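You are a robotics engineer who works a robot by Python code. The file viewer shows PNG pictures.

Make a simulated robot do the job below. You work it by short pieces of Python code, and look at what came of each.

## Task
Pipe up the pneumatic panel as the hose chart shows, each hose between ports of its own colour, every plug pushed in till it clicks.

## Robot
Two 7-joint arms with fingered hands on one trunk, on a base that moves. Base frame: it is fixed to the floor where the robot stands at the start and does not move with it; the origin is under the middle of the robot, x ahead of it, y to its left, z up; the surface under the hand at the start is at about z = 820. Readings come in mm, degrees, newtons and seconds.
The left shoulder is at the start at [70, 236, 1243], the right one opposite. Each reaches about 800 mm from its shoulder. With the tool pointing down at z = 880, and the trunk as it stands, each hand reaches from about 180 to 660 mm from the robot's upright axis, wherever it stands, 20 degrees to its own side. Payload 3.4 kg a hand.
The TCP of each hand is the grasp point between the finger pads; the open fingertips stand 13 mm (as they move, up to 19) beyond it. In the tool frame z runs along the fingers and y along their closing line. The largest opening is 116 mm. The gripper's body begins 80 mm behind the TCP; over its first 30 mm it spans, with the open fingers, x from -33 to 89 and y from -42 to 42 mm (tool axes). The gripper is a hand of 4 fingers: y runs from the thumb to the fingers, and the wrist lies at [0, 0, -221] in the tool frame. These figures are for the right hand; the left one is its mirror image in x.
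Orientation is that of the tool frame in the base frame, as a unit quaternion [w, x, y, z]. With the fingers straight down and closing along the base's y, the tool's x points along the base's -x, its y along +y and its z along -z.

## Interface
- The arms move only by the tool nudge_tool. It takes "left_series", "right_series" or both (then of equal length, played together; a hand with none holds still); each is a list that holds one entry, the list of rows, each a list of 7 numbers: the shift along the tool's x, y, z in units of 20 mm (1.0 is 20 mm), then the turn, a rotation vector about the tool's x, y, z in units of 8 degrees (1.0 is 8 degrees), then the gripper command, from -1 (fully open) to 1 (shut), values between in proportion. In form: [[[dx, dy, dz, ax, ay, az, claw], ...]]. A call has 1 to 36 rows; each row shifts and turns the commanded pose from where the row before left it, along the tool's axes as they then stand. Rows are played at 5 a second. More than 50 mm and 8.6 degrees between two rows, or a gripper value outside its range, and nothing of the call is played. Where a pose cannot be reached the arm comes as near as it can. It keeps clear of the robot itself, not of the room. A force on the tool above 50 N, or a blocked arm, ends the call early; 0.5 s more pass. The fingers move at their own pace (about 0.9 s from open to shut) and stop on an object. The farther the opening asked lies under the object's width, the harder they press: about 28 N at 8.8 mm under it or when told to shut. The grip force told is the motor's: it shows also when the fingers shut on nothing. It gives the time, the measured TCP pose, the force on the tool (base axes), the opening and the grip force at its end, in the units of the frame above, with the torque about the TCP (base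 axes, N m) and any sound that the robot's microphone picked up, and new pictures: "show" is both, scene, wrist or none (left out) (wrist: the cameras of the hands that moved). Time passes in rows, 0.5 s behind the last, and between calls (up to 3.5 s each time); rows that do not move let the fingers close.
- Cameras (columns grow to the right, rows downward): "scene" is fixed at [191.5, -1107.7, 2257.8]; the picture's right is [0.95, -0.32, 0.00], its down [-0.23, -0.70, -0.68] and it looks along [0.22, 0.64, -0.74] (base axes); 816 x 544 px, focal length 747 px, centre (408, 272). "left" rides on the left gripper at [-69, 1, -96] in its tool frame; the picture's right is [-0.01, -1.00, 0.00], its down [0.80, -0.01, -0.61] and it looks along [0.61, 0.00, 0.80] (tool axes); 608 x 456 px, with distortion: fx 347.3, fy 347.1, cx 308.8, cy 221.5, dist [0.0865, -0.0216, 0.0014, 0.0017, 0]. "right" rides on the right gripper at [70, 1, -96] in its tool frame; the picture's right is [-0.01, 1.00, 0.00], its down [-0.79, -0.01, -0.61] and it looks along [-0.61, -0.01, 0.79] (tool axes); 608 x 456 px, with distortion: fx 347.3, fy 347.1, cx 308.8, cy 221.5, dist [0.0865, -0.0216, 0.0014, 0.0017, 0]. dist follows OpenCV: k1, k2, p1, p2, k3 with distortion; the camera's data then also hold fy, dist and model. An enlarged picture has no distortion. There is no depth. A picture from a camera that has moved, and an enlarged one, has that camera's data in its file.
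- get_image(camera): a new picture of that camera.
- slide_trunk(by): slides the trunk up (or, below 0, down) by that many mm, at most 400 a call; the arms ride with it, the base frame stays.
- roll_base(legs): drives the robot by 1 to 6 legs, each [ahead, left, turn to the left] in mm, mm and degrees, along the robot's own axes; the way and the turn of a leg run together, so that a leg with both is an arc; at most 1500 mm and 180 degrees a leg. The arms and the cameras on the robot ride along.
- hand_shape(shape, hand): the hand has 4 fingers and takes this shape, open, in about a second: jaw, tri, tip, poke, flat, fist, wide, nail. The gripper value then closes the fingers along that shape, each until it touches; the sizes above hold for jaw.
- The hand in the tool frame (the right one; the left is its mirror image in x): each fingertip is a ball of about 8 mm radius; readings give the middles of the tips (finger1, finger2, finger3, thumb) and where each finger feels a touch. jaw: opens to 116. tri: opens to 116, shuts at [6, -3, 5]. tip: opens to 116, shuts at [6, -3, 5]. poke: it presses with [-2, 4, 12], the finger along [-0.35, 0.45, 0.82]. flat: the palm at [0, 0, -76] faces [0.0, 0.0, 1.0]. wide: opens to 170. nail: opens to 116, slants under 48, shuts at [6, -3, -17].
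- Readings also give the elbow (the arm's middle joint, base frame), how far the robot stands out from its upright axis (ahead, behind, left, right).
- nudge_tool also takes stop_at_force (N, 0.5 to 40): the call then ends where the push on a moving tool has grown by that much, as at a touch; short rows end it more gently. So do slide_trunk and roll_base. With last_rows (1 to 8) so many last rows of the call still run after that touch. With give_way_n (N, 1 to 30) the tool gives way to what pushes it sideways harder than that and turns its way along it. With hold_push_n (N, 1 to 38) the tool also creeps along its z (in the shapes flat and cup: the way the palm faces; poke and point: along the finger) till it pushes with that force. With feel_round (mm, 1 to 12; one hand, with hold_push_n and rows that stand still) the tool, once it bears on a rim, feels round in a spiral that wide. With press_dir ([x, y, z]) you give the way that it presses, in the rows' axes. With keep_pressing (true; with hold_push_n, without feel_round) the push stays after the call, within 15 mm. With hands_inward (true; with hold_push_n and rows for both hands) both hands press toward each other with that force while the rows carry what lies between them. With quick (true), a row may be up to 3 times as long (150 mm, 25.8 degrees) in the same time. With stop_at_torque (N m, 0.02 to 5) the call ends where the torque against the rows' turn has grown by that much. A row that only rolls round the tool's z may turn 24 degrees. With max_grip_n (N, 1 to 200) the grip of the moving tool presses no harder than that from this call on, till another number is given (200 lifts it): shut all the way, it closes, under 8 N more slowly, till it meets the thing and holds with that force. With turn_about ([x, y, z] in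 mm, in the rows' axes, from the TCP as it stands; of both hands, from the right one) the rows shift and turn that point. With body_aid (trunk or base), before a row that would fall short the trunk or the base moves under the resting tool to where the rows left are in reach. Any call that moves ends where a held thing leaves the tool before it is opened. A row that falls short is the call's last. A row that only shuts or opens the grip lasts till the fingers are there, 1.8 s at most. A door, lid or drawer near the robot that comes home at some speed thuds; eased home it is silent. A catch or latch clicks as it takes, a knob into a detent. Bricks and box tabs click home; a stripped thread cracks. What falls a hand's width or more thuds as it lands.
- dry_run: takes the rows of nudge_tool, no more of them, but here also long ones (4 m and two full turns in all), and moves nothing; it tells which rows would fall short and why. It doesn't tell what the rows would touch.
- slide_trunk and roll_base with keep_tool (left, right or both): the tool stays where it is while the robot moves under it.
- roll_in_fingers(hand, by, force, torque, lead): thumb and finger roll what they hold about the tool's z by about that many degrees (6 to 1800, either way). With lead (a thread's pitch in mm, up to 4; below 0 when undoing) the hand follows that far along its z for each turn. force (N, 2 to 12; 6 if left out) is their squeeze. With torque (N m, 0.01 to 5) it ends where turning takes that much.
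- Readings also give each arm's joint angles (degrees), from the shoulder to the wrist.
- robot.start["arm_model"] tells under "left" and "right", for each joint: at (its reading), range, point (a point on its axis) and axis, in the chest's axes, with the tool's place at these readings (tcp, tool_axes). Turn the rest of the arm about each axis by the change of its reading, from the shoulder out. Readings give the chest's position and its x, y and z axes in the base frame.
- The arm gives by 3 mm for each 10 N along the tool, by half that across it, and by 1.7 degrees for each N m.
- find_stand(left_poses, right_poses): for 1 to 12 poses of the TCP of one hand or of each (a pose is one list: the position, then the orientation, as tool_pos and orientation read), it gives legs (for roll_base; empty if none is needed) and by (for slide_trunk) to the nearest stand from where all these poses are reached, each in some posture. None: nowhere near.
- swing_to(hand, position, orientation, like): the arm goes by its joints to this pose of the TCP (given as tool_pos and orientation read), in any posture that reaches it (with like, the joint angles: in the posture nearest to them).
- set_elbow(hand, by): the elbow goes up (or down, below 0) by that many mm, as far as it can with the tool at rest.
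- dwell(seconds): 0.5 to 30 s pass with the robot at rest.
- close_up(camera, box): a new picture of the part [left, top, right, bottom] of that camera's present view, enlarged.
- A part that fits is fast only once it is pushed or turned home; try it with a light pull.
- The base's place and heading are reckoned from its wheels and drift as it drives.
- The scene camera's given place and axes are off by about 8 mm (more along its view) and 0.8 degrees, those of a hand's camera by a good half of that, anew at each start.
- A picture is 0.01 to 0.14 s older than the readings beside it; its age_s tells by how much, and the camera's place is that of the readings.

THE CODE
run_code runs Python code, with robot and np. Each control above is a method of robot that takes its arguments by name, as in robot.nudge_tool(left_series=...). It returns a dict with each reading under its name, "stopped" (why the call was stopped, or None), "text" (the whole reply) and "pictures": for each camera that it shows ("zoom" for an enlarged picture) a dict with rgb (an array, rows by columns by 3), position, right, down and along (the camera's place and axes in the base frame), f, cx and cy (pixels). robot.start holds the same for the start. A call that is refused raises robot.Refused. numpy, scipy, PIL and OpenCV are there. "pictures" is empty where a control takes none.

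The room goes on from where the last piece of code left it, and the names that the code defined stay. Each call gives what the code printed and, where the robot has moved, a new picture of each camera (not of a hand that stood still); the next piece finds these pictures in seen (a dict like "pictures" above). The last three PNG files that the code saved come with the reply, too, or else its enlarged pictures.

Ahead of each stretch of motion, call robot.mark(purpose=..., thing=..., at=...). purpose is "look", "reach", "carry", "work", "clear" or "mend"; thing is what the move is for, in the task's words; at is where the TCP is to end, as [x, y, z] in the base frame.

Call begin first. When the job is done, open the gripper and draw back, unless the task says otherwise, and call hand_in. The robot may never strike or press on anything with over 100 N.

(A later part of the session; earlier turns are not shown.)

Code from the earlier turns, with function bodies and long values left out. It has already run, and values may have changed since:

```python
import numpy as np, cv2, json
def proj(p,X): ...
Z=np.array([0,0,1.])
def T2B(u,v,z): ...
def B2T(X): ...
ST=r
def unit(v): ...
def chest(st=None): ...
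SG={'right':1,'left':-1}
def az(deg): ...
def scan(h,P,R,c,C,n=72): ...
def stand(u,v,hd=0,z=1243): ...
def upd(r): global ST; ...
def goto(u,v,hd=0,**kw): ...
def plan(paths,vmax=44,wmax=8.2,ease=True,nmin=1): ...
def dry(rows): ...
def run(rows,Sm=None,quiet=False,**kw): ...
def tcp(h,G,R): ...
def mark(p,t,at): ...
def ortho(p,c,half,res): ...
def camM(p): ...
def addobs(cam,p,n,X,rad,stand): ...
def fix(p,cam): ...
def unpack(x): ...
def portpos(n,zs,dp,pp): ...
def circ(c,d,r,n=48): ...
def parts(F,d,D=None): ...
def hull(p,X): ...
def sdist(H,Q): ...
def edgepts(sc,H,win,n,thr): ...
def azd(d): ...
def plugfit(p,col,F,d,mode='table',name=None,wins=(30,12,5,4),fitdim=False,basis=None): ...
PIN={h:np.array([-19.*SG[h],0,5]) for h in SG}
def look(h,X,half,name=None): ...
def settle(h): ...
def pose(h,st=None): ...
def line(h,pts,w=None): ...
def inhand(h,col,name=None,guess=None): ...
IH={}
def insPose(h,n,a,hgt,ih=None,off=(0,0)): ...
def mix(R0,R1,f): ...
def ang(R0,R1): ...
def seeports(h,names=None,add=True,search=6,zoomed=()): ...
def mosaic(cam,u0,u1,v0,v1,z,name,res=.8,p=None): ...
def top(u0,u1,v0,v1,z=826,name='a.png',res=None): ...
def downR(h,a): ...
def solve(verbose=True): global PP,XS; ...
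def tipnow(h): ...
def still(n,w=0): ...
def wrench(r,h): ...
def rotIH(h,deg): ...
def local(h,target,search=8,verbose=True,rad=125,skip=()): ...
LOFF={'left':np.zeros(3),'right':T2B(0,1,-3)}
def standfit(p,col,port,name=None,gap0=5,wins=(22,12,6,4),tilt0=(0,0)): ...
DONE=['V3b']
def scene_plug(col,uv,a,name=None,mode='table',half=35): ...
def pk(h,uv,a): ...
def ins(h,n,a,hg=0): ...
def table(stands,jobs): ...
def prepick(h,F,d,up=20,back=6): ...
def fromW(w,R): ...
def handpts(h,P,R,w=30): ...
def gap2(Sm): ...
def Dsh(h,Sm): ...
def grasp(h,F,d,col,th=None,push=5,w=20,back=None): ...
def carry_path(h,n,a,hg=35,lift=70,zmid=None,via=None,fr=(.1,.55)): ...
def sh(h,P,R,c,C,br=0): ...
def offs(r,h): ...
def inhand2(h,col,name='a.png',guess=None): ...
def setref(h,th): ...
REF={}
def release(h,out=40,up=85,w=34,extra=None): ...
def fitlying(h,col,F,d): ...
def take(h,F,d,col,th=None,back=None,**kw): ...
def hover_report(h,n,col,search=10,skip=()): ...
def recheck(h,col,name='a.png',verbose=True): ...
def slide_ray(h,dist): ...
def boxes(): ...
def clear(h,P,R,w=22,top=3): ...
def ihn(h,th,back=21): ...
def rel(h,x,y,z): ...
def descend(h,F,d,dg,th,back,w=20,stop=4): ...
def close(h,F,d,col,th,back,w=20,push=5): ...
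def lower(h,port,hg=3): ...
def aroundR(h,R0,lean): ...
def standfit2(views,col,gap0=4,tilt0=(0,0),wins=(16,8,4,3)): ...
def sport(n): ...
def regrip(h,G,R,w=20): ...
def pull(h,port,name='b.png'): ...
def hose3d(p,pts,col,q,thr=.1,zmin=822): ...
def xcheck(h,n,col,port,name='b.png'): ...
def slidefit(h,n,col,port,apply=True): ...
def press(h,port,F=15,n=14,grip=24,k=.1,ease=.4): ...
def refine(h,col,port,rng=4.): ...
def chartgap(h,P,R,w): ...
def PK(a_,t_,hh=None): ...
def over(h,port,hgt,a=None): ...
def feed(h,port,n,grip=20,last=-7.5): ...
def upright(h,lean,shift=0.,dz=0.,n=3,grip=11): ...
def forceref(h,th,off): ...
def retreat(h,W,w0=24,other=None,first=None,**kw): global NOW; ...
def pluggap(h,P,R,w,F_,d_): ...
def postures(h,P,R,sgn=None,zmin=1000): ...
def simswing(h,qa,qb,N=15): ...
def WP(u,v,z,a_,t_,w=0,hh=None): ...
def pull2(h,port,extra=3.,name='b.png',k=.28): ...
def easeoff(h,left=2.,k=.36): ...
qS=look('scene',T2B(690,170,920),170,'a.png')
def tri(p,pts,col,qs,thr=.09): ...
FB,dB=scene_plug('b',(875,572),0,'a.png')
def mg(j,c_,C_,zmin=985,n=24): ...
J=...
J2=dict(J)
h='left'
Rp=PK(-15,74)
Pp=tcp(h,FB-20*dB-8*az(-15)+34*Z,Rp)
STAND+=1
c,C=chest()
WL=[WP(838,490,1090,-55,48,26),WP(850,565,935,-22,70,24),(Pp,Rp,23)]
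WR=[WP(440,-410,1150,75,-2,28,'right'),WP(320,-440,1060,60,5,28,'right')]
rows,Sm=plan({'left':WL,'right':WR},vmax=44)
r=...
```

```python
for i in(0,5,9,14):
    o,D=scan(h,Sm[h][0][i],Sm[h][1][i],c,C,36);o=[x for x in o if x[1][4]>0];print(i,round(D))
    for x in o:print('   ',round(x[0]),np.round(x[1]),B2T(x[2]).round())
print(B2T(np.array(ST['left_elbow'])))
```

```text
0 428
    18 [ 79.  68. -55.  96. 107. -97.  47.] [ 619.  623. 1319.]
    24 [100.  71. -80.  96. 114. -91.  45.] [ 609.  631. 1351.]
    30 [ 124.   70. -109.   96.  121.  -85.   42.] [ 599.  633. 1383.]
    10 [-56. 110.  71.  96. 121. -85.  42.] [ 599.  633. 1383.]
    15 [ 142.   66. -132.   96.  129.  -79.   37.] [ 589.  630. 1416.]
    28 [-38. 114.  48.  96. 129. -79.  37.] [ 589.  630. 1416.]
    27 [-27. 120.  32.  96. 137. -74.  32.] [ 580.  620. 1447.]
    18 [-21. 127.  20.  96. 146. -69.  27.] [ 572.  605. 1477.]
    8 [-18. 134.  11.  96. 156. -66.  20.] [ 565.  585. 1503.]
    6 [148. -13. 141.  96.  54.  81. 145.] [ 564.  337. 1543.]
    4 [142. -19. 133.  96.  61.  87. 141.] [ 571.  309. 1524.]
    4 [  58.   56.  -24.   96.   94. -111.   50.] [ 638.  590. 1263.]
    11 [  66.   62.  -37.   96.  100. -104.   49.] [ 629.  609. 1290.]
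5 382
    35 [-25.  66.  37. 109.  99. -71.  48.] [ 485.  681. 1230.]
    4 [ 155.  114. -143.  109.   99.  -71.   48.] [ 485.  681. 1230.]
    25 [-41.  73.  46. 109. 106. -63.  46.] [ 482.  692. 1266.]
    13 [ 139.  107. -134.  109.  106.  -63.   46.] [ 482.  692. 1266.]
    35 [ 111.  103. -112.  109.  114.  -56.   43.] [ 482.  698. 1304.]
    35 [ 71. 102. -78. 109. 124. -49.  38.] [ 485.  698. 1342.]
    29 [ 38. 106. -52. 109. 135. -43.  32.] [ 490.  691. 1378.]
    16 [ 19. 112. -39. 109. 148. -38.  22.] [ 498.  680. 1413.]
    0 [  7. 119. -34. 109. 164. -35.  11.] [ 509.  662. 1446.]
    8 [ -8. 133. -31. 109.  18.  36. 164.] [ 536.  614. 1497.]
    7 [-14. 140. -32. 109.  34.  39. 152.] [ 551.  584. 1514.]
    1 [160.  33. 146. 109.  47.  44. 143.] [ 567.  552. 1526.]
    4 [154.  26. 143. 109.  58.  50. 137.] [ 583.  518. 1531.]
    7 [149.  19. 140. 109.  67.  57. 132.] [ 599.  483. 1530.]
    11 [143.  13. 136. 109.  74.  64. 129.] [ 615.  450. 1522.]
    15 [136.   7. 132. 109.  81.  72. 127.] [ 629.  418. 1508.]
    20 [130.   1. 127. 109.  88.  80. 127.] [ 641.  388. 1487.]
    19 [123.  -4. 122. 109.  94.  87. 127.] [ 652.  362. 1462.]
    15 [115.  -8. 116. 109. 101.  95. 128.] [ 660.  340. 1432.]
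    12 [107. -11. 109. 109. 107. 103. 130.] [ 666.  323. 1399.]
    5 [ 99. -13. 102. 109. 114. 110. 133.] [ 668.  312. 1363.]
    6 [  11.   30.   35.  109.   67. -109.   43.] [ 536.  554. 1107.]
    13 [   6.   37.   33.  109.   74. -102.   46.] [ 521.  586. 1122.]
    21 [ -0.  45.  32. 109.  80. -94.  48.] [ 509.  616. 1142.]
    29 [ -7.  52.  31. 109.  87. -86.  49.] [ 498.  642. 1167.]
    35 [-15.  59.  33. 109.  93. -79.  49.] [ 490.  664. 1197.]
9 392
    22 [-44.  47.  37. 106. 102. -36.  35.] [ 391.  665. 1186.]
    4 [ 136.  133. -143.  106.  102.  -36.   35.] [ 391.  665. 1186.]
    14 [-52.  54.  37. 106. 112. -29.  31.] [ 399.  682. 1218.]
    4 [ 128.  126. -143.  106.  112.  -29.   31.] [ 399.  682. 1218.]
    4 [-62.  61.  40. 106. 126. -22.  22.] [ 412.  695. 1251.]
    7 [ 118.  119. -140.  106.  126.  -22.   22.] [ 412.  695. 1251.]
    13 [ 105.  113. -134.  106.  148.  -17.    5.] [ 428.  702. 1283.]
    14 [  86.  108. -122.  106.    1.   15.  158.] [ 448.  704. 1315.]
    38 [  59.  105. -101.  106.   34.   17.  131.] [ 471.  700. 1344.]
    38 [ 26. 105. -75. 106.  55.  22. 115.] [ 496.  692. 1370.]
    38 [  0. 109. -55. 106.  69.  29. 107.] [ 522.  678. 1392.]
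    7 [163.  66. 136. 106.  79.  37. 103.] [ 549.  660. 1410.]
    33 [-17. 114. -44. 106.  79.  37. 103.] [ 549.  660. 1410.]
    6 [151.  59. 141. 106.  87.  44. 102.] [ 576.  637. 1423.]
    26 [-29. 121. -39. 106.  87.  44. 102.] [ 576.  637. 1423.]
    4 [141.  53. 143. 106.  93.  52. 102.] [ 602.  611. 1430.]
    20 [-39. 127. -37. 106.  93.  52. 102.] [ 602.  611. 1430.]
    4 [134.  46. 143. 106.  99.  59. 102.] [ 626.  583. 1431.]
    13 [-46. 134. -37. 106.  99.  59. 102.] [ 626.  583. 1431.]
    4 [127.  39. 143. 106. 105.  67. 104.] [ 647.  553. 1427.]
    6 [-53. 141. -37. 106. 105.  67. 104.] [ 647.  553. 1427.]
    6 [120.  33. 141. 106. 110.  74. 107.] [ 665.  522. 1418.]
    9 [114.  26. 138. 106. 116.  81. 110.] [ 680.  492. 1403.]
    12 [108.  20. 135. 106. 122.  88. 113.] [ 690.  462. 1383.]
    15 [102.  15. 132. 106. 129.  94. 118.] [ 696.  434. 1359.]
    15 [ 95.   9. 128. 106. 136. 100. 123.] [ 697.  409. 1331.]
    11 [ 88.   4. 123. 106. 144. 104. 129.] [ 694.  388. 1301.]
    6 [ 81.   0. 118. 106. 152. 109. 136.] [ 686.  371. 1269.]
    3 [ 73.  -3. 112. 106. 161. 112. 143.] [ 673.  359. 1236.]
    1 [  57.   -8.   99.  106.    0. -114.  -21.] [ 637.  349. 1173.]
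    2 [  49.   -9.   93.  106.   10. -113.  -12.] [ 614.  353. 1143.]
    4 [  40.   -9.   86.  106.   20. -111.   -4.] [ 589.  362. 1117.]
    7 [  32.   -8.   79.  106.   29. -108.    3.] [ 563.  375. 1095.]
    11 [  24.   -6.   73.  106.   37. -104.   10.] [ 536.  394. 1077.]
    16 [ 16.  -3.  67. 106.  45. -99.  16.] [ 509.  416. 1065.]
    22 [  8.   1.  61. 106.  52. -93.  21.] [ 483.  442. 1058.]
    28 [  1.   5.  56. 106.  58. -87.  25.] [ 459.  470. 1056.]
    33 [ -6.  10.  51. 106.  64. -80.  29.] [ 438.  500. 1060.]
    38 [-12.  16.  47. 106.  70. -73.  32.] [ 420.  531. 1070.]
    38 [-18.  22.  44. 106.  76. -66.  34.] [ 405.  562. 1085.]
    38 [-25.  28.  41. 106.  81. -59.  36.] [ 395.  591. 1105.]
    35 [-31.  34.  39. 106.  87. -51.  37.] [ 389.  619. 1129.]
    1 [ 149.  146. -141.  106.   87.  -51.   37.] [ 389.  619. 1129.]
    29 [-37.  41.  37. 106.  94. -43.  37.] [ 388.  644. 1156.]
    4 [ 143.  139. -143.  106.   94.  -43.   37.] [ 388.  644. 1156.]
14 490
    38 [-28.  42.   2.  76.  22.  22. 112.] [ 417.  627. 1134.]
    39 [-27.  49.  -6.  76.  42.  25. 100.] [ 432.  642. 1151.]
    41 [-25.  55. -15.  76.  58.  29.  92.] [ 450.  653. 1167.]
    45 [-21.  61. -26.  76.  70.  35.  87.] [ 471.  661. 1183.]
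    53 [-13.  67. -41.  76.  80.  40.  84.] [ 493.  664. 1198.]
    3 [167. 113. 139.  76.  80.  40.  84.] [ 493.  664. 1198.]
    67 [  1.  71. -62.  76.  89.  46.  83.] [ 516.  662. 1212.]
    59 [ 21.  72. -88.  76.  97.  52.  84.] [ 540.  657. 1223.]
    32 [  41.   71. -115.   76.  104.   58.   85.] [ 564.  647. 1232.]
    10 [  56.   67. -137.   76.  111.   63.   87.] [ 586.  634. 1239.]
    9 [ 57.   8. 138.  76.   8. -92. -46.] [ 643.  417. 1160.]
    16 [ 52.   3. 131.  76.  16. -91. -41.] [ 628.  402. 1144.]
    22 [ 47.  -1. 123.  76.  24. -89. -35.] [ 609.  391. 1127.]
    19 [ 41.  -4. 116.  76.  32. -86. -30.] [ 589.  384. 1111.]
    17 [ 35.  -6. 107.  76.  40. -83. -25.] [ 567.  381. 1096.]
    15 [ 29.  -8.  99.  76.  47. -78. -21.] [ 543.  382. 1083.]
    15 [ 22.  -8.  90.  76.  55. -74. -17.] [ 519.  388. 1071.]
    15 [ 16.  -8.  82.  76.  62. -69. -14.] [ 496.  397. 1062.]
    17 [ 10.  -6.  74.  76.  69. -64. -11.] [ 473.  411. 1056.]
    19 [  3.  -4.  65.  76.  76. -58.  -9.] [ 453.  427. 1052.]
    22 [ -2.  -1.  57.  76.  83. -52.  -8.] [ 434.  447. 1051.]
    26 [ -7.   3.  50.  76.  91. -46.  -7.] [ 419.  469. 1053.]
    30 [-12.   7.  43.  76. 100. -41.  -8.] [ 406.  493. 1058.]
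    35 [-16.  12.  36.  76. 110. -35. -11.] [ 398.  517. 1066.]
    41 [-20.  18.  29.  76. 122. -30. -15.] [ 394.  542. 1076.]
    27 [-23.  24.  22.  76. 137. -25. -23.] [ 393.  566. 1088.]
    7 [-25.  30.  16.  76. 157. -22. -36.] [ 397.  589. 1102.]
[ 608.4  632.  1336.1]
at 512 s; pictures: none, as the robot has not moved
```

```python
for WL in([WP(850,480,1080,-65,15,26),WP(860,560,950,-35,35,24),(Pp,Rp,23)],[WP(860,440,1080,-70,10,26),WP(870,540,930,-35,22,24),WP(868,572,885,-18,55,24),(Pp,Rp,23)]):
    rows,Sm=plan({'left':WL,'right':WR},vmax=44);print(Dsh('left',Sm));dry(rows)
for x in simswing(h,ST['left_joint angles'],[15,72,-80,76,95,50,84],10):print(x)
```

```text
[427, 423, 418, 415, 416, 419, 418, 421, 427, 432, 434, 437, 445, 457, 471, 483, 490]
16 rows; left hand would fall short: row 12, 13, 14, 15, 16 (row 12: joint 5 at its end (1 is at the shoulder); short by 16.0 mm and 7.0 degrees; another posture of the arm reaches the last pose; with body_aid the robot looks for a place from which the rows are in reach)
[427, 425, 423, 424, 428, 430, 433, 440, 449, 455, 450, 446, 445, 446, 453, 467, 481, 490]
17 rows; every row is in reach
([824.0, 354.0, 1250.0], (135, 'wall'), 1230)
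([866.0, 335.0, 1200.0], (95, 'wall'), 1177)
([905.0, 331.0, 1147.0], (59, 'wall'), 1122)
([936.0, 342.0, 1091.0], (35, 'wall'), 1066)
([957.0, 366.0, 1037.0], (23, 'wall'), 1010)
([964.0, 401.0, 987.0], (25, 'wall'), 959)
([958.0, 443.0, 944.0], (33, 'wall'), 916)
([938.0, 489.0, 911.0], (56, 'wall'), 883)
([906.0, 534.0, 890.0], (75, 'plate'), 862)
([863.0, 575.0, 882.0], (63, 'plate'), 854)
at 512 s; pictures: scene
```

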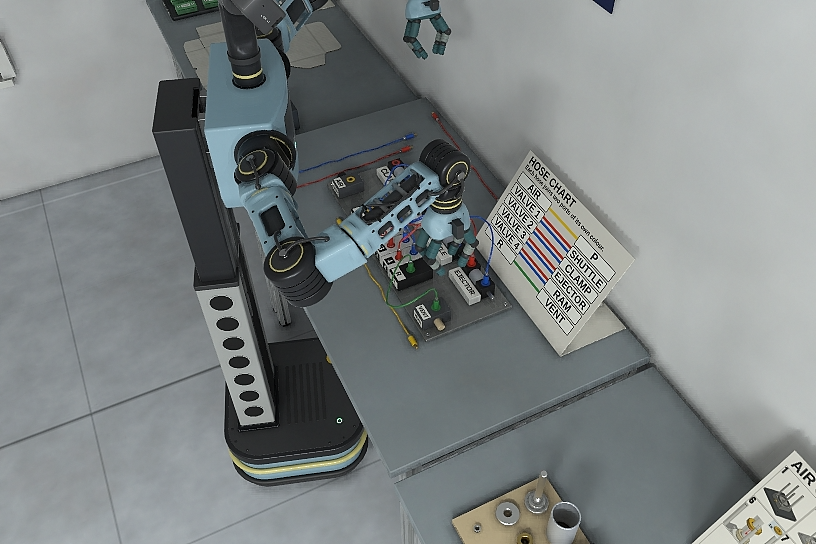

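```python
cl=[clear(h,p,r,24,1)[0][:2] for p,r in zip(*Sm[h][:2])];print(cl)
assert min(x[0] for x in cl)>35
r=run(rows,Sm);print(B2T(np.array(ST['left_elbow'])),B2T(np.array(ST['right_elbow'])))
F,d=fitlying(h,'b',FB,dB)
```

```text
[(132, 'wall'), (128, 'wall'), (116, 'wall'), (106, 'wall'), (98, 'wall'), (92, 'wall'), (90, 'wall'), (89, 'wall'), (90, 'wall'), (93, 'wall'), (100, 'wall'), (104, 'CL'), (101, 'CL'), (96, 'plate'), (86, 'plate'), (74, 'plate'), (65, 'plate'), (60, 'plate')]
t 517.5 stopped: None
  left T [856.  573.2 880.3] F [-0.9, -0.1, 0.0] M [-0.02, -0.03, -0.02] w 24.5 g 0.1 q [-18.2, 13.4, 33.9, 77.6, 112.3, -33.0, -10.8]
  right T [ 328.8 -424.4 1068. ] F [-0.1, -1.1, -0.6] M [-0.01, 0.0, 0.01] w 29.2 g 0.0 q [102.2, 118.1, -102.3, 96.8, 88.9, -90.1, -9.1]
  * left joints allow a turn about the tool's z of : [160.0, -210.0]
  * right joints allow a turn about the tool's z of : [180.0, -160.0]
  err left [-3.  -0.8 -1.5] 0.4
  err right [-1.5  1.   1. ] 0.2
[ 394.9  527.5 1067.7] [ 100.5 -226.1 1297.1]
  table [881.4 565.2 826.5] -0.7 (76, 33)
  free5 [883.2 564.8 824. ] -0.4 pitch 1.5 (98, 35)
  free  [882.9 564.9 824.3] -0.5 (98, 33)
at 518 s; pictures: scene, right, left, a.png
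```

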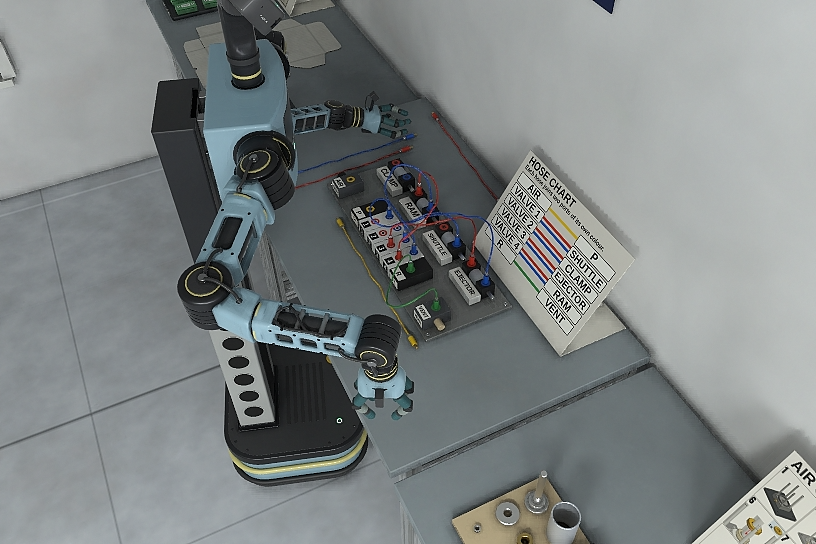

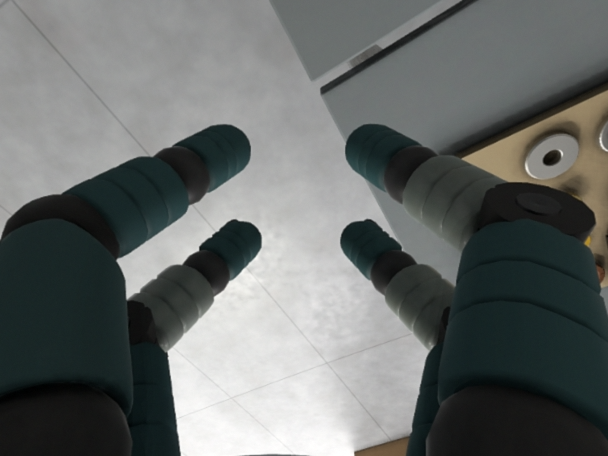

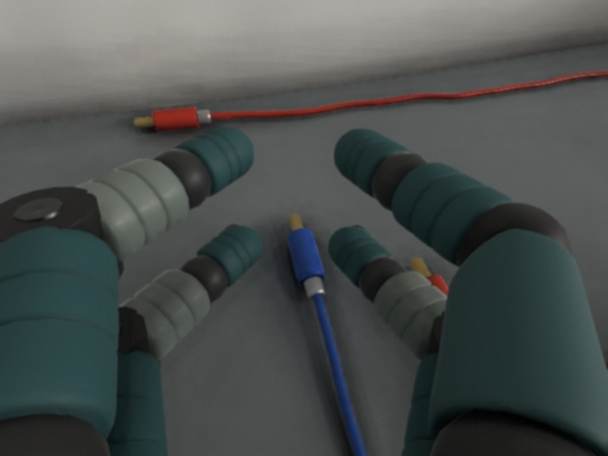

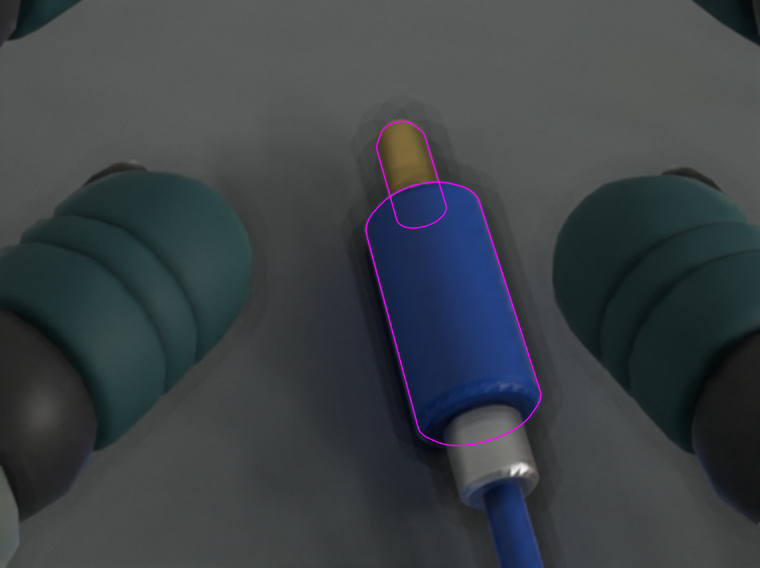

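```python
shiftL=F-FB;print(B2T(F),shiftL)
th=np.radians(74);dg=az(-15.5)
r=descend(h,F,d,dg,th,20.5,w=19)
F2,d2=fitlying(h,'b',F,d)
```

```text
[882.5 565.  824.9] [-2.8 -7.  -1.6]
  pinch err [1.4 0.9 0.4] [0.5, -0.5, -0.1] [0.03, 0.0, -0.01] None None
  table [883.4 565.5 824.9] -1.0 (72, 31)
  free5 [881.2 565.9 827.3] -1.7 pitch -0.2 (87, 24)
  free  [881.2 565.9 827.4] -1.6 (86, 23)
at 519 s; pictures: scene, left, a.png
```

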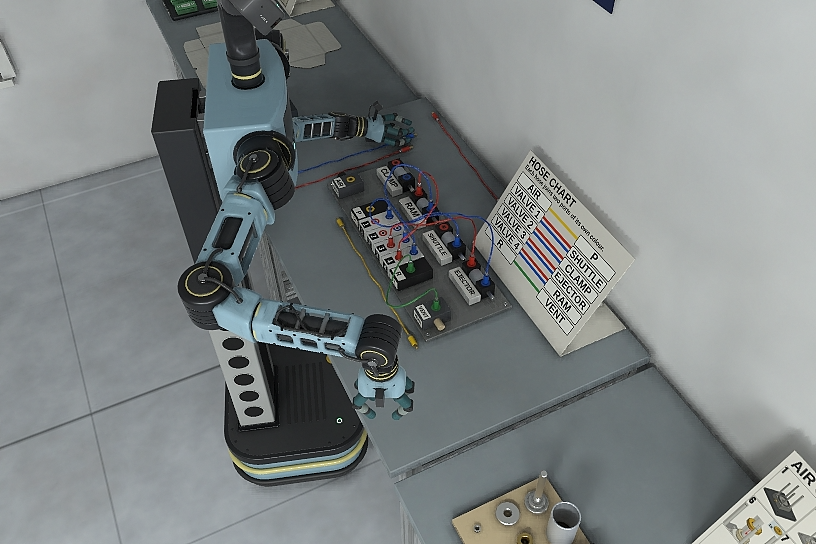

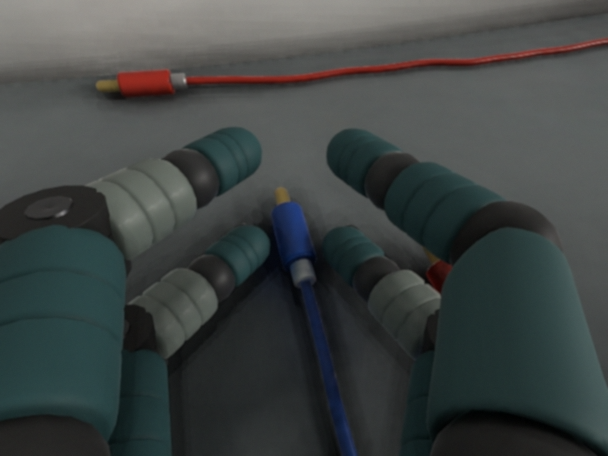

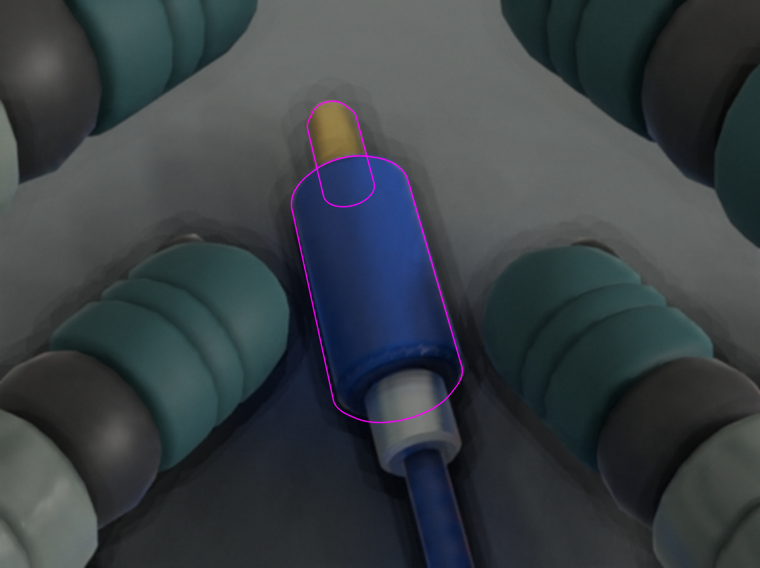

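```python
Fc=T2B(882.3,565.7,826.)
r=close(h,Fc,d2,'b',th,20.0,w=19)
```

```text
t 521.7 stopped: None
  left T [863.5 565.5 845.3] F [0.5, 0.5, 3.7] M [0.06, -0.06, 0.03] w 2.7 g 11.7 q [-10.6, 11.3, 36.2, 65.7, 114.7, -37.7, -21.7]
  * left_mean force : [-0.21, 0.3, 3.56]
  * left_touch : [None, [19.5, 8.6, 6.9], [19.0, -6.0, 5.7], None]
  * right_mean force : [-0.13, 0.07, -0.05]
  * left joints allow a turn about the tool's z of : [150.0, -210.0]
  touch offset -0.2 -> axis offset -0.7 (toward camera +), z 6.3, sep 11.6
  pinch [864.1 565.8 827. ] behind by lying fit 18.2, above axis 1.0 [[-18.6, 6.0, 3.6], [19.0, 12.7, 4.2], [19.5, -10.6, 4.7], [-18.6, -5.2, 3.3]]
in hand F [13.3  3.6 25.2] theta 60.1 yaw 4.5 pinch behind 20.6 off-axis [-4.6 -2.  -2.4] (49, 11)
  ref [13.5  3.6 25.4] theta 67.0 offset -3.0 behind 21.2
at 522 s; pictures: scene, left, a.png
```

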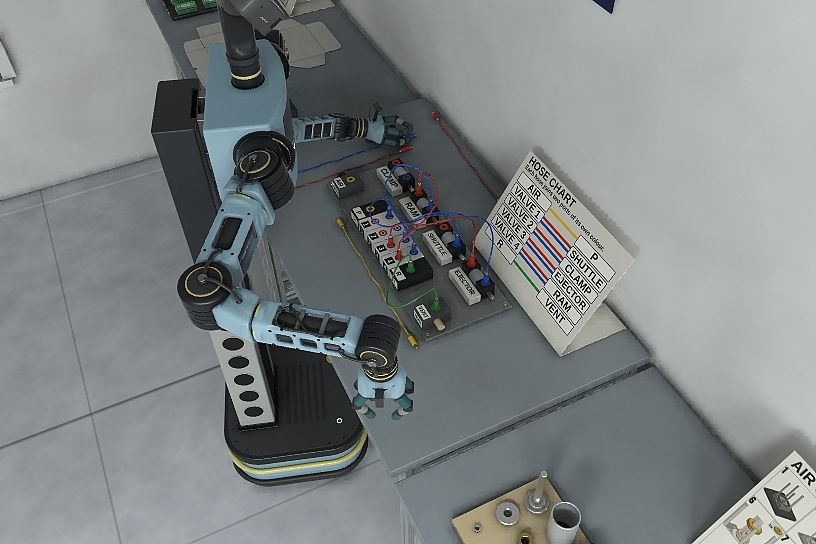

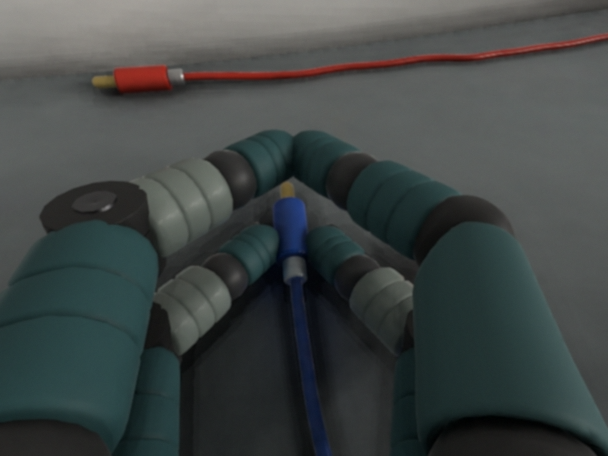

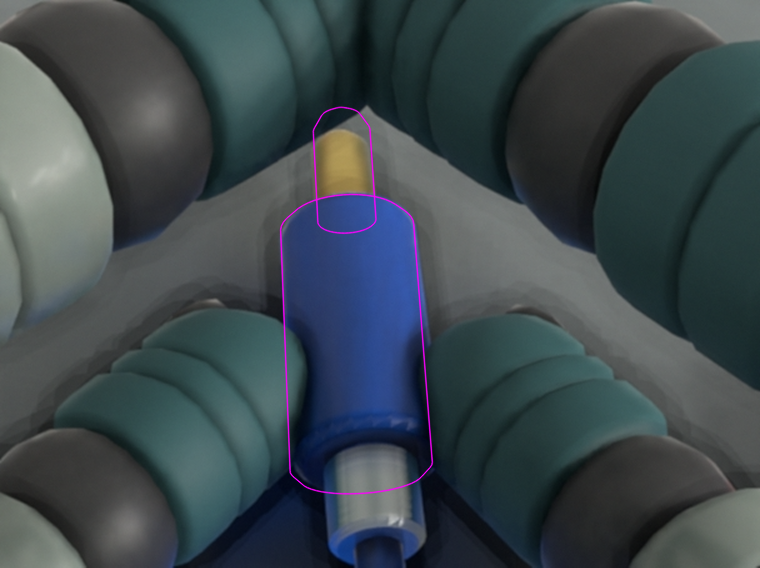

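```python
forceref(h,th,-1.2);refit_flat(h,'b');REF[h]=IH[h];print(IH[h],np.degrees(np.arcsin(IH[h][1][1])),(IH[h][0]-PIN[h])@IH[h][1])
```

```text
ref [14.1  3.6 26.3] behind 22.1
  recheck: pitch -0.0 lateral -0.8 yaw 2.1 axial -1.2 65 30
(array([14.4,  3.5, 25.1]), array([-0.3,  0.1,  1. ])) 6.524410705140323 20.84926071803386
at 522 s; pictures: a.png
```

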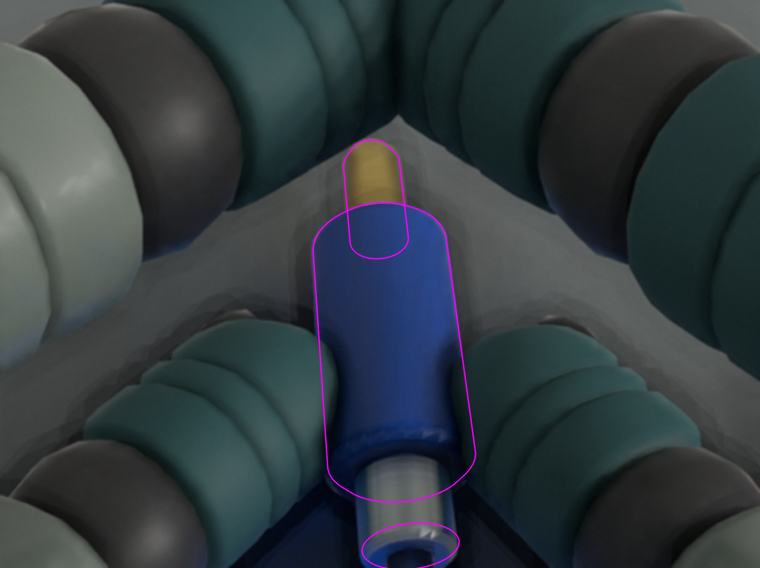

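```python
n='CLb';LOFF['left']=T2B(-2,-6,-3)-T2B(0,0,0)
Ft,dt=IH[h];ih=(Ft,unit([dt[0],dt[1]*.6,dt[2]]))
Pi,Ri=insPose(h,n,-10,38,ih);Pi=Pi+LOFF[h];P0,R0=pose(h);NOW={k:pose(k) for k in SG}
W=[(P0+14*Z-2*dg,R0,0),WP(855,558,885,-15,62),WP(832,520,950,-14,32),WP(790,425,975,-12,0),(Pi+14*Z,Ri,0),(Pi,Ri,0)]
rows,Sm=plan({h:W},vmax=34,wmax=7.5)
print(Dsh(h,Sm));print([clear(h,p,r,10,1)[0][:2] for p,r in zip(*Sm[h][:2])])
if dry(rows):
    mark('carry','blue hose plug to CLAMP blue port',Pi)
    r=run(rows,Sm);print(B2T(np.array(ST['left_elbow'])));offs(r,h)
    port=hover_report(h,n,'b')
```

```text
[518, 500, 459, 428, 403, 386, 376, 374, 377, 383, 394, 409, 420, 434, 455, 460]
[(48, 'plate'), (53, 'plate'), (68, 'plate'), (82, 'CL'), (89, 'CL'), (98, 'CL'), (104, 'CL'), (104, 'CL'), (99, 'CL'), (96, 'CL'), (97, 'CL'), (99, 'CL'), (96, 'CL'), (76, 'plugRAMr'), (54, 'plugRAMr'), (47, 'plugRAMr')]
15 rows; every row is in reach
t 525.3 stopped: None
  left T [774.6 346.9 934.9] F [0.2, 0.2, -0.6] M [0.01, -0.01, -0.02] w 2.6 g 12.1 q [30.7, 40.0, -35.6, 87.5, 61.1, -104.6, 125.3]
  * left_touch : [None, [18.3, 7.2, 5.2], [19.2, -6.1, 3.6], None]
  * left joints allow a turn about the tool's z of : [300.0, -50.0]
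  err left [-1.3  1.2 -3.8] 0.6
[ 600.5  545.5 1149.1]
  touch offset 0.2 -> axis offset 0.7 (toward camera +), z 4.4, sep 10.5
  recheck: pitch -4.1 lateral -0.6 yaw -3.5 axial 0.2 67 30
  local shift [-2.4 -7.5  0.5] rot [0. 0. 0.] [('CLr', 57, 0.1, 11.51)]
  port - tip [ -1.2   0.  -30.5] dir [  6.4  -3.1 -99.7]
at 526 s; pictures: scene, left, a.png
```

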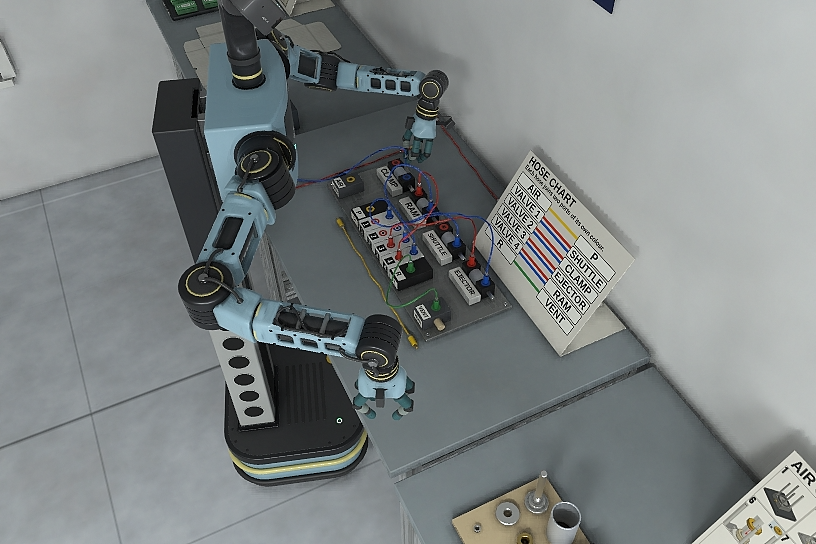

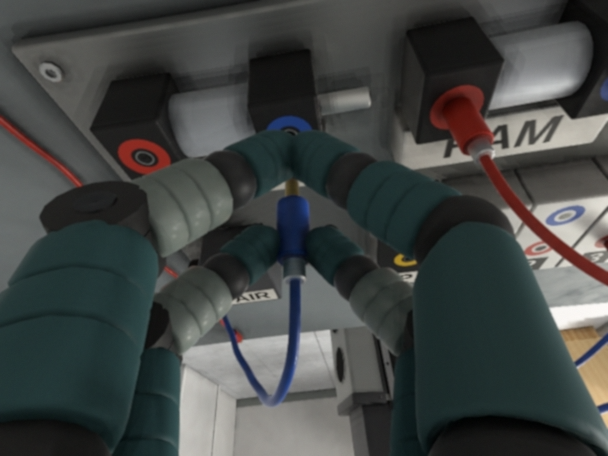

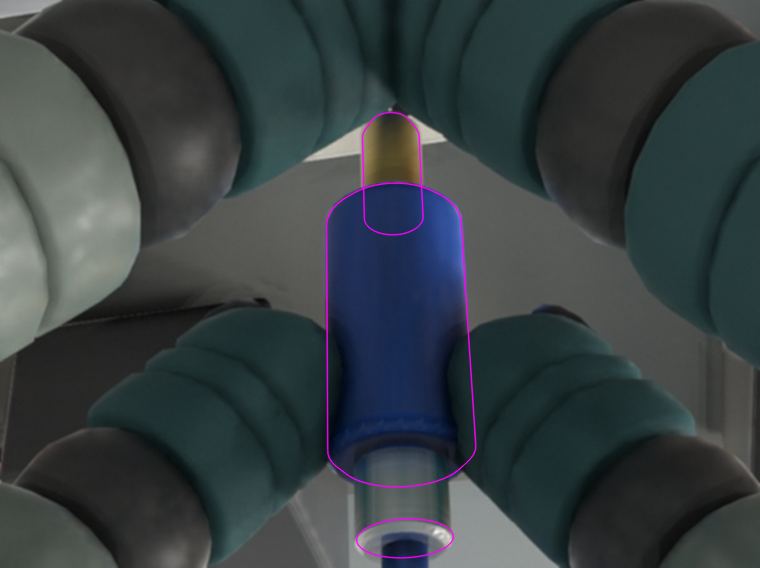

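```python
slide_ray(h,-2.5);port=port-1.5*Z
r=lower(h,port,6);offs(r,h)
port=refine(h,'b',port)
s_=slidefit(h,n,'b',port,apply=False);print('lean',np.degrees(np.arccos(-pose(h)[1][2,2])),B2T(port-tipnow(h)[0]))
```

```text
err left [-1.   0.6 -0.1] 0.1
  port - tip [ 1.  -0.5 -5.8] [-0.1, -0.5, 0.4]
  touch offset 0.1 -> axis offset 0.1 (toward camera +), z 4.6, sep 10.5
  ring shift u -1.1 v 0.3, area 4 mm2, spread u 0.2 v 0.5
  slide 1.4 (range 1.0..1.8)
lean 20.2648475312429 [-0.1 -0.2 -5.8]
at 527 s; pictures: scene, left, b.png, a.png
```

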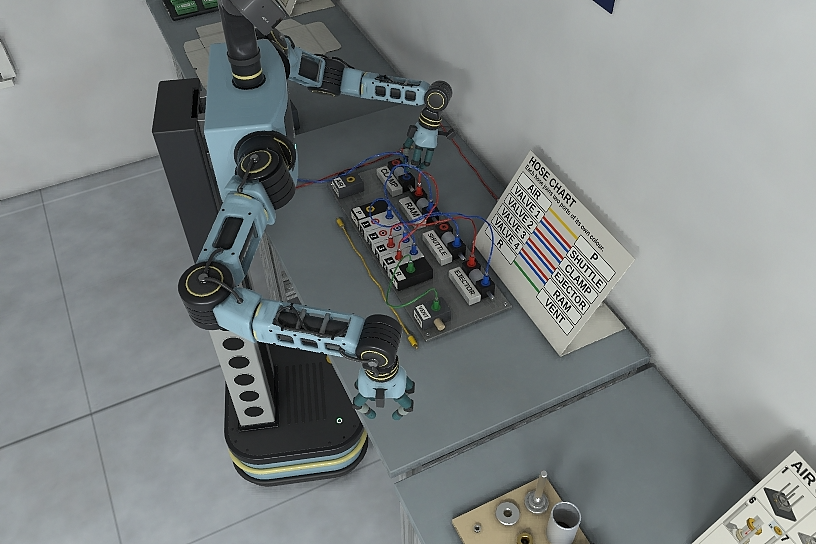

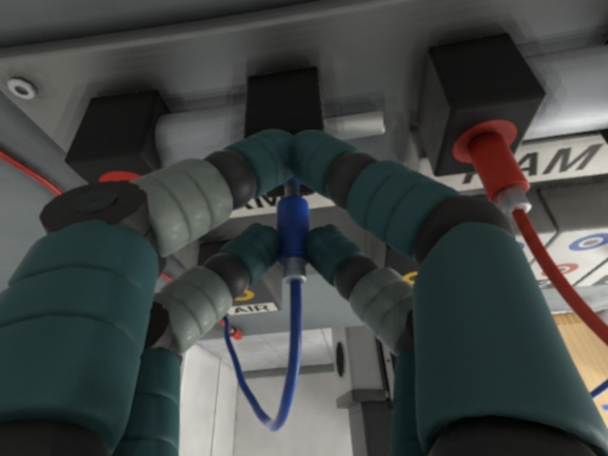

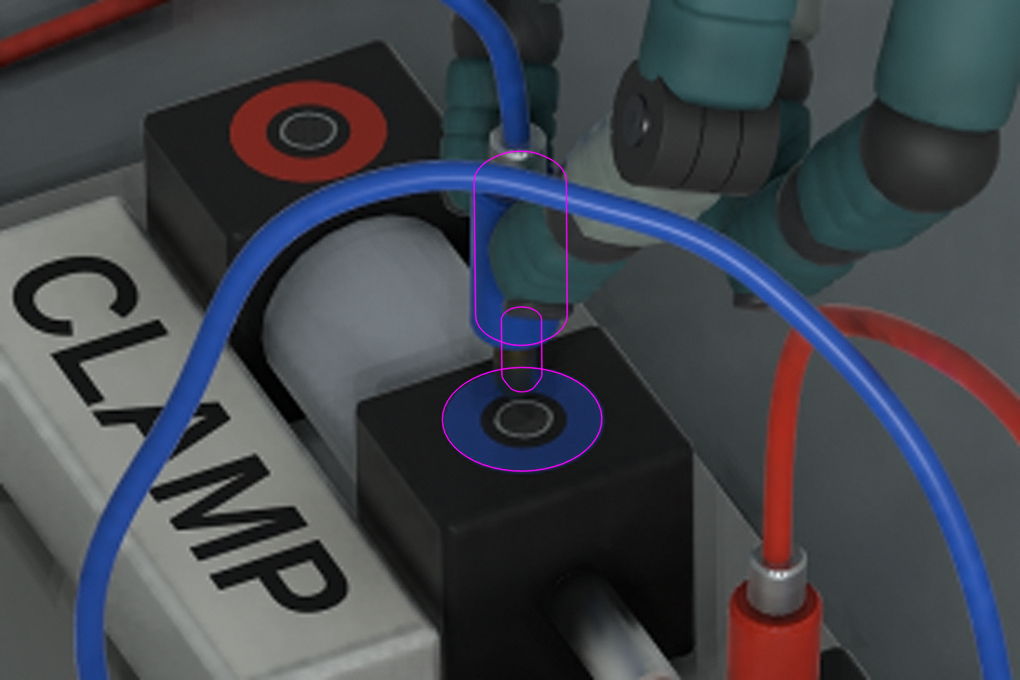

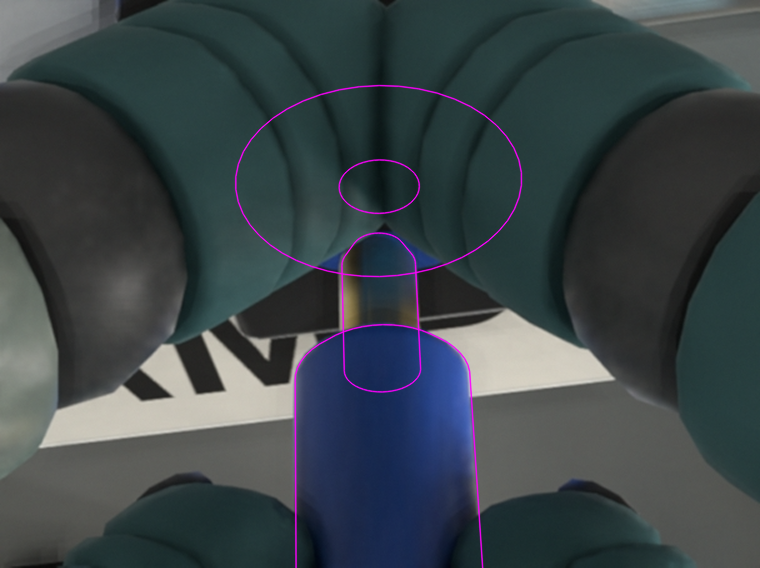

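```python
slide_ray(h,1.4)
r,e=feed(h,port,n,grip=20,last=-7.5)
q=look('scene',PP[n]+10*Z,26,'b.png')
```

```text
t 528.3 stopped: None
  left T [774.6 345.3 897.2] F [0.4, 1.7, 3.4] M [0.0, 0.08, -0.03] w 3.1 g 19.5 q [32.3, 35.3, -38.7, 76.8, 58.7, -102.7, 121.4]
  * left_touch : [None, [17.7, 6.9, 5.3], [19.4, -5.7, 4.3], None]
  * left joints allow a turn about the tool's z of : [290.0, -60.0]
  touch offset 0.5 -> axis offset 1.1 (toward camera +), z 4.8, sep 10.5
  tip - port [ 0.7 -0.6 -4.2]
at 528 s; pictures: scene, left, a.png, b.png
```

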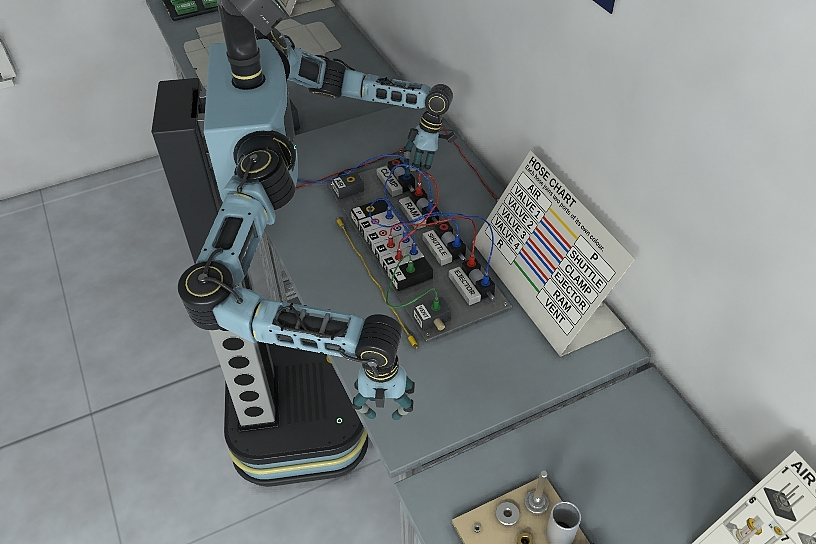

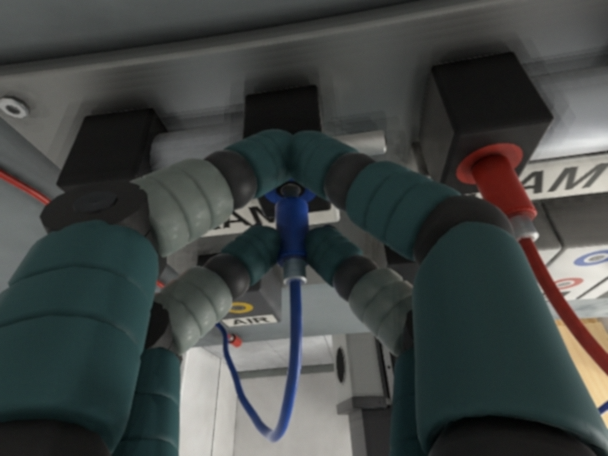

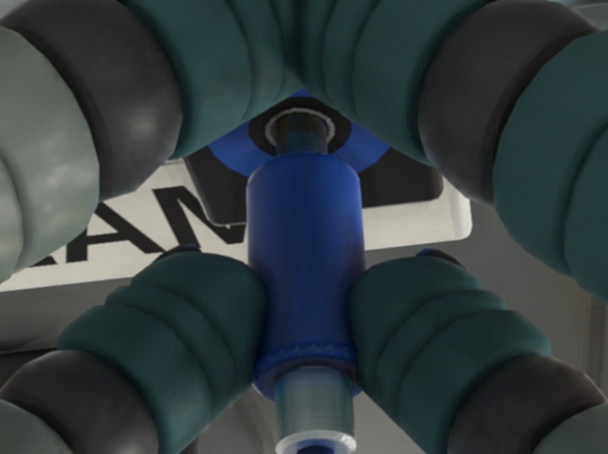

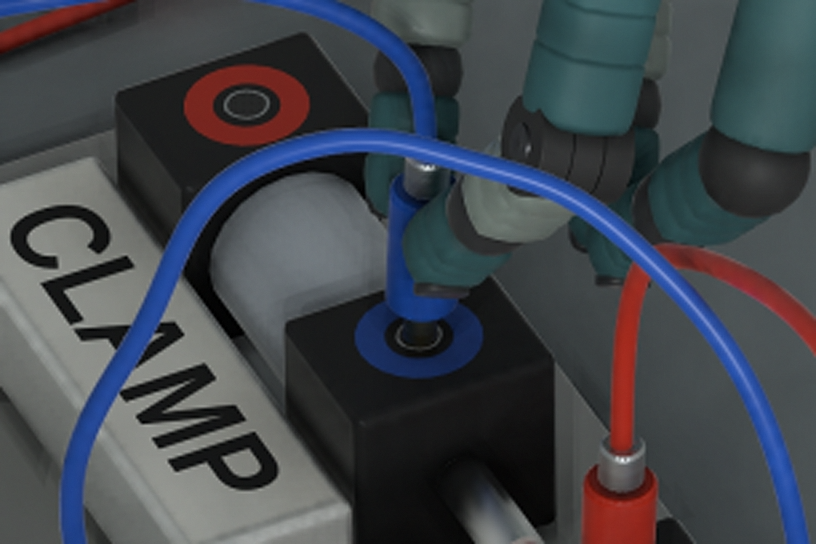

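```python
r=press(h,port,F=19,grip=28,k=0,n=12);print(r.get('heard'))
```

```text
t 530.8 stopped: None
  left T [776.2 344.6 887.5] F [-1.7, 1.4, 18.7] M [0.06, 0.33, 0.01] w 4.1 g 28.2 q [32.5, 34.3, -39.2, 74.0, 58.1, -101.6, 119.9]
  * left_mean force : [-0.78, 1.17, 12.04]
  * left_touch : [None, [17.8, 7.6, 5.2], [18.6, -5.9, 3.5], None]
  * right_mean force : [0.15, 0.24, 0.13]
  * left joints allow a turn about the tool's z of : [290.0, -70.0]
  * heard : snap
  touch offset 0.8 -> axis offset 2.2 (toward camera +), z 4.3, sep 10.7
  tip - port [ -0.   -0.4 -12.6]
snap
at 531 s; pictures: scene, left, a.png
```

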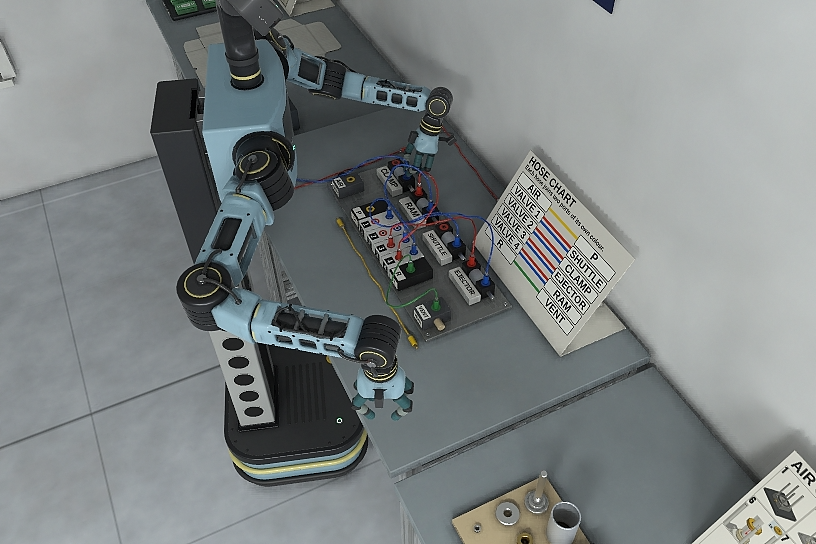

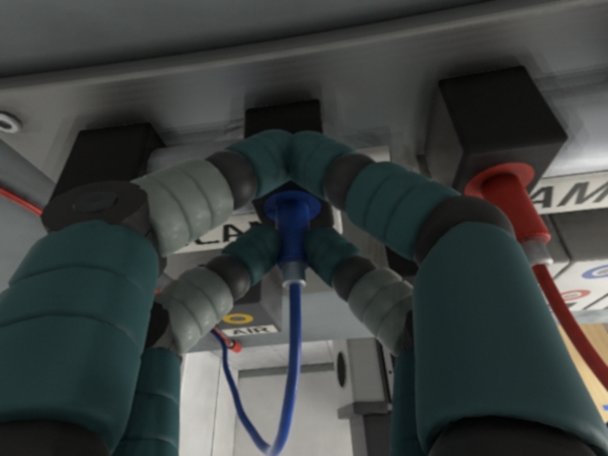

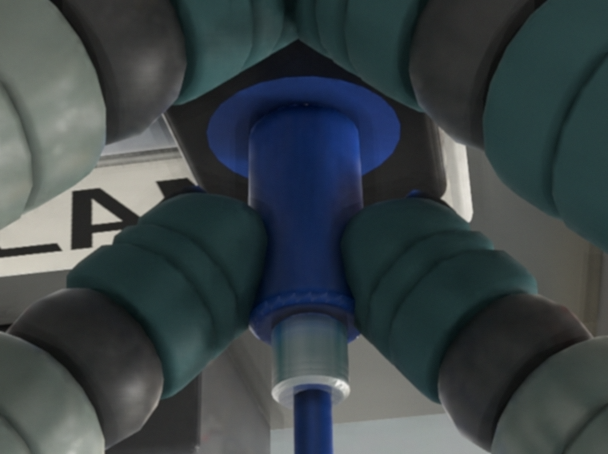

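```python
r=easeoff(h,left=1.);r=pull(h,port)
pL=fix(robot.get_image(camera='left')['pictures']['left'],'left')
print(proj(pL,T2B(440,560,826)),proj(pL,T2B(385,502,826)))
q=look('left',T2B(420,540,826),70,'a.png')
```

```text
eased [-0.3, -0.9, 4.6]
  pull: [-0.76, -0.45, -3.09] [0.1, 0.1, -4.3] None tip - port [  0.5  -1.2 -11.7]
[172.8 337.8] [231.8 343.1]
at 533 s; pictures: scene, b.png, a.png
```

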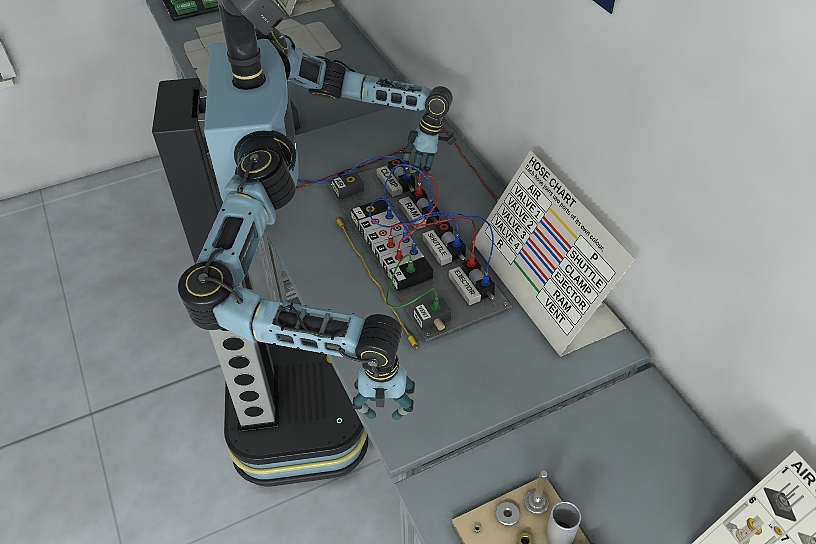

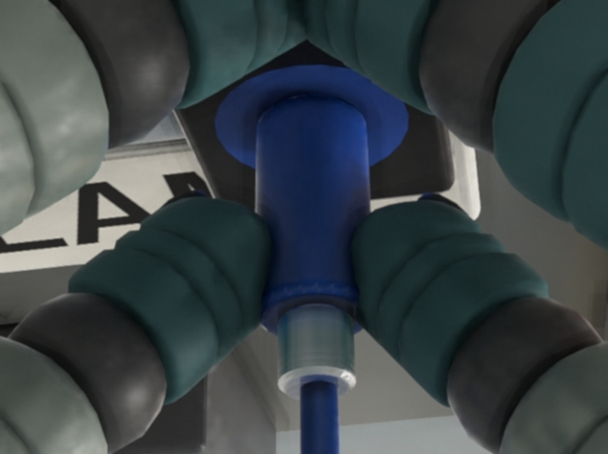

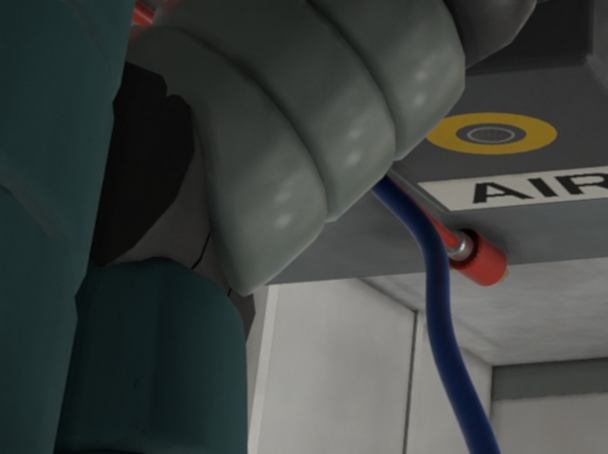

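```python
DONE.append('CLb');c,C=chest()
W=[WP(790,370,1020,-28,-12,30),WP(730,450,1070,-80,-2,28),WP(620,525,1040,-140,22,26),WP(520,552,965,-178,52,25),WP(472,556,905,-187,70,24)]
rows,Sm=retreat(h,W,vmax=44,wmax=8.2)
print(Dsh(h,Sm));dry(rows)
```

```text
left D 288 497 clear [(75, 'plugCLb'), (81, 'AIR')]
gap 772
[494, 494, 497, 476, 454, 438, 422, 401, 379, 356, 333, 314, 304, 297, 292, 289, 288, 289, 291, 295, 307, 319, 330, 341, 351, 365, 390, 412, 425]
29 rows; every row is in reach
at 533 s; pictures: scene
```

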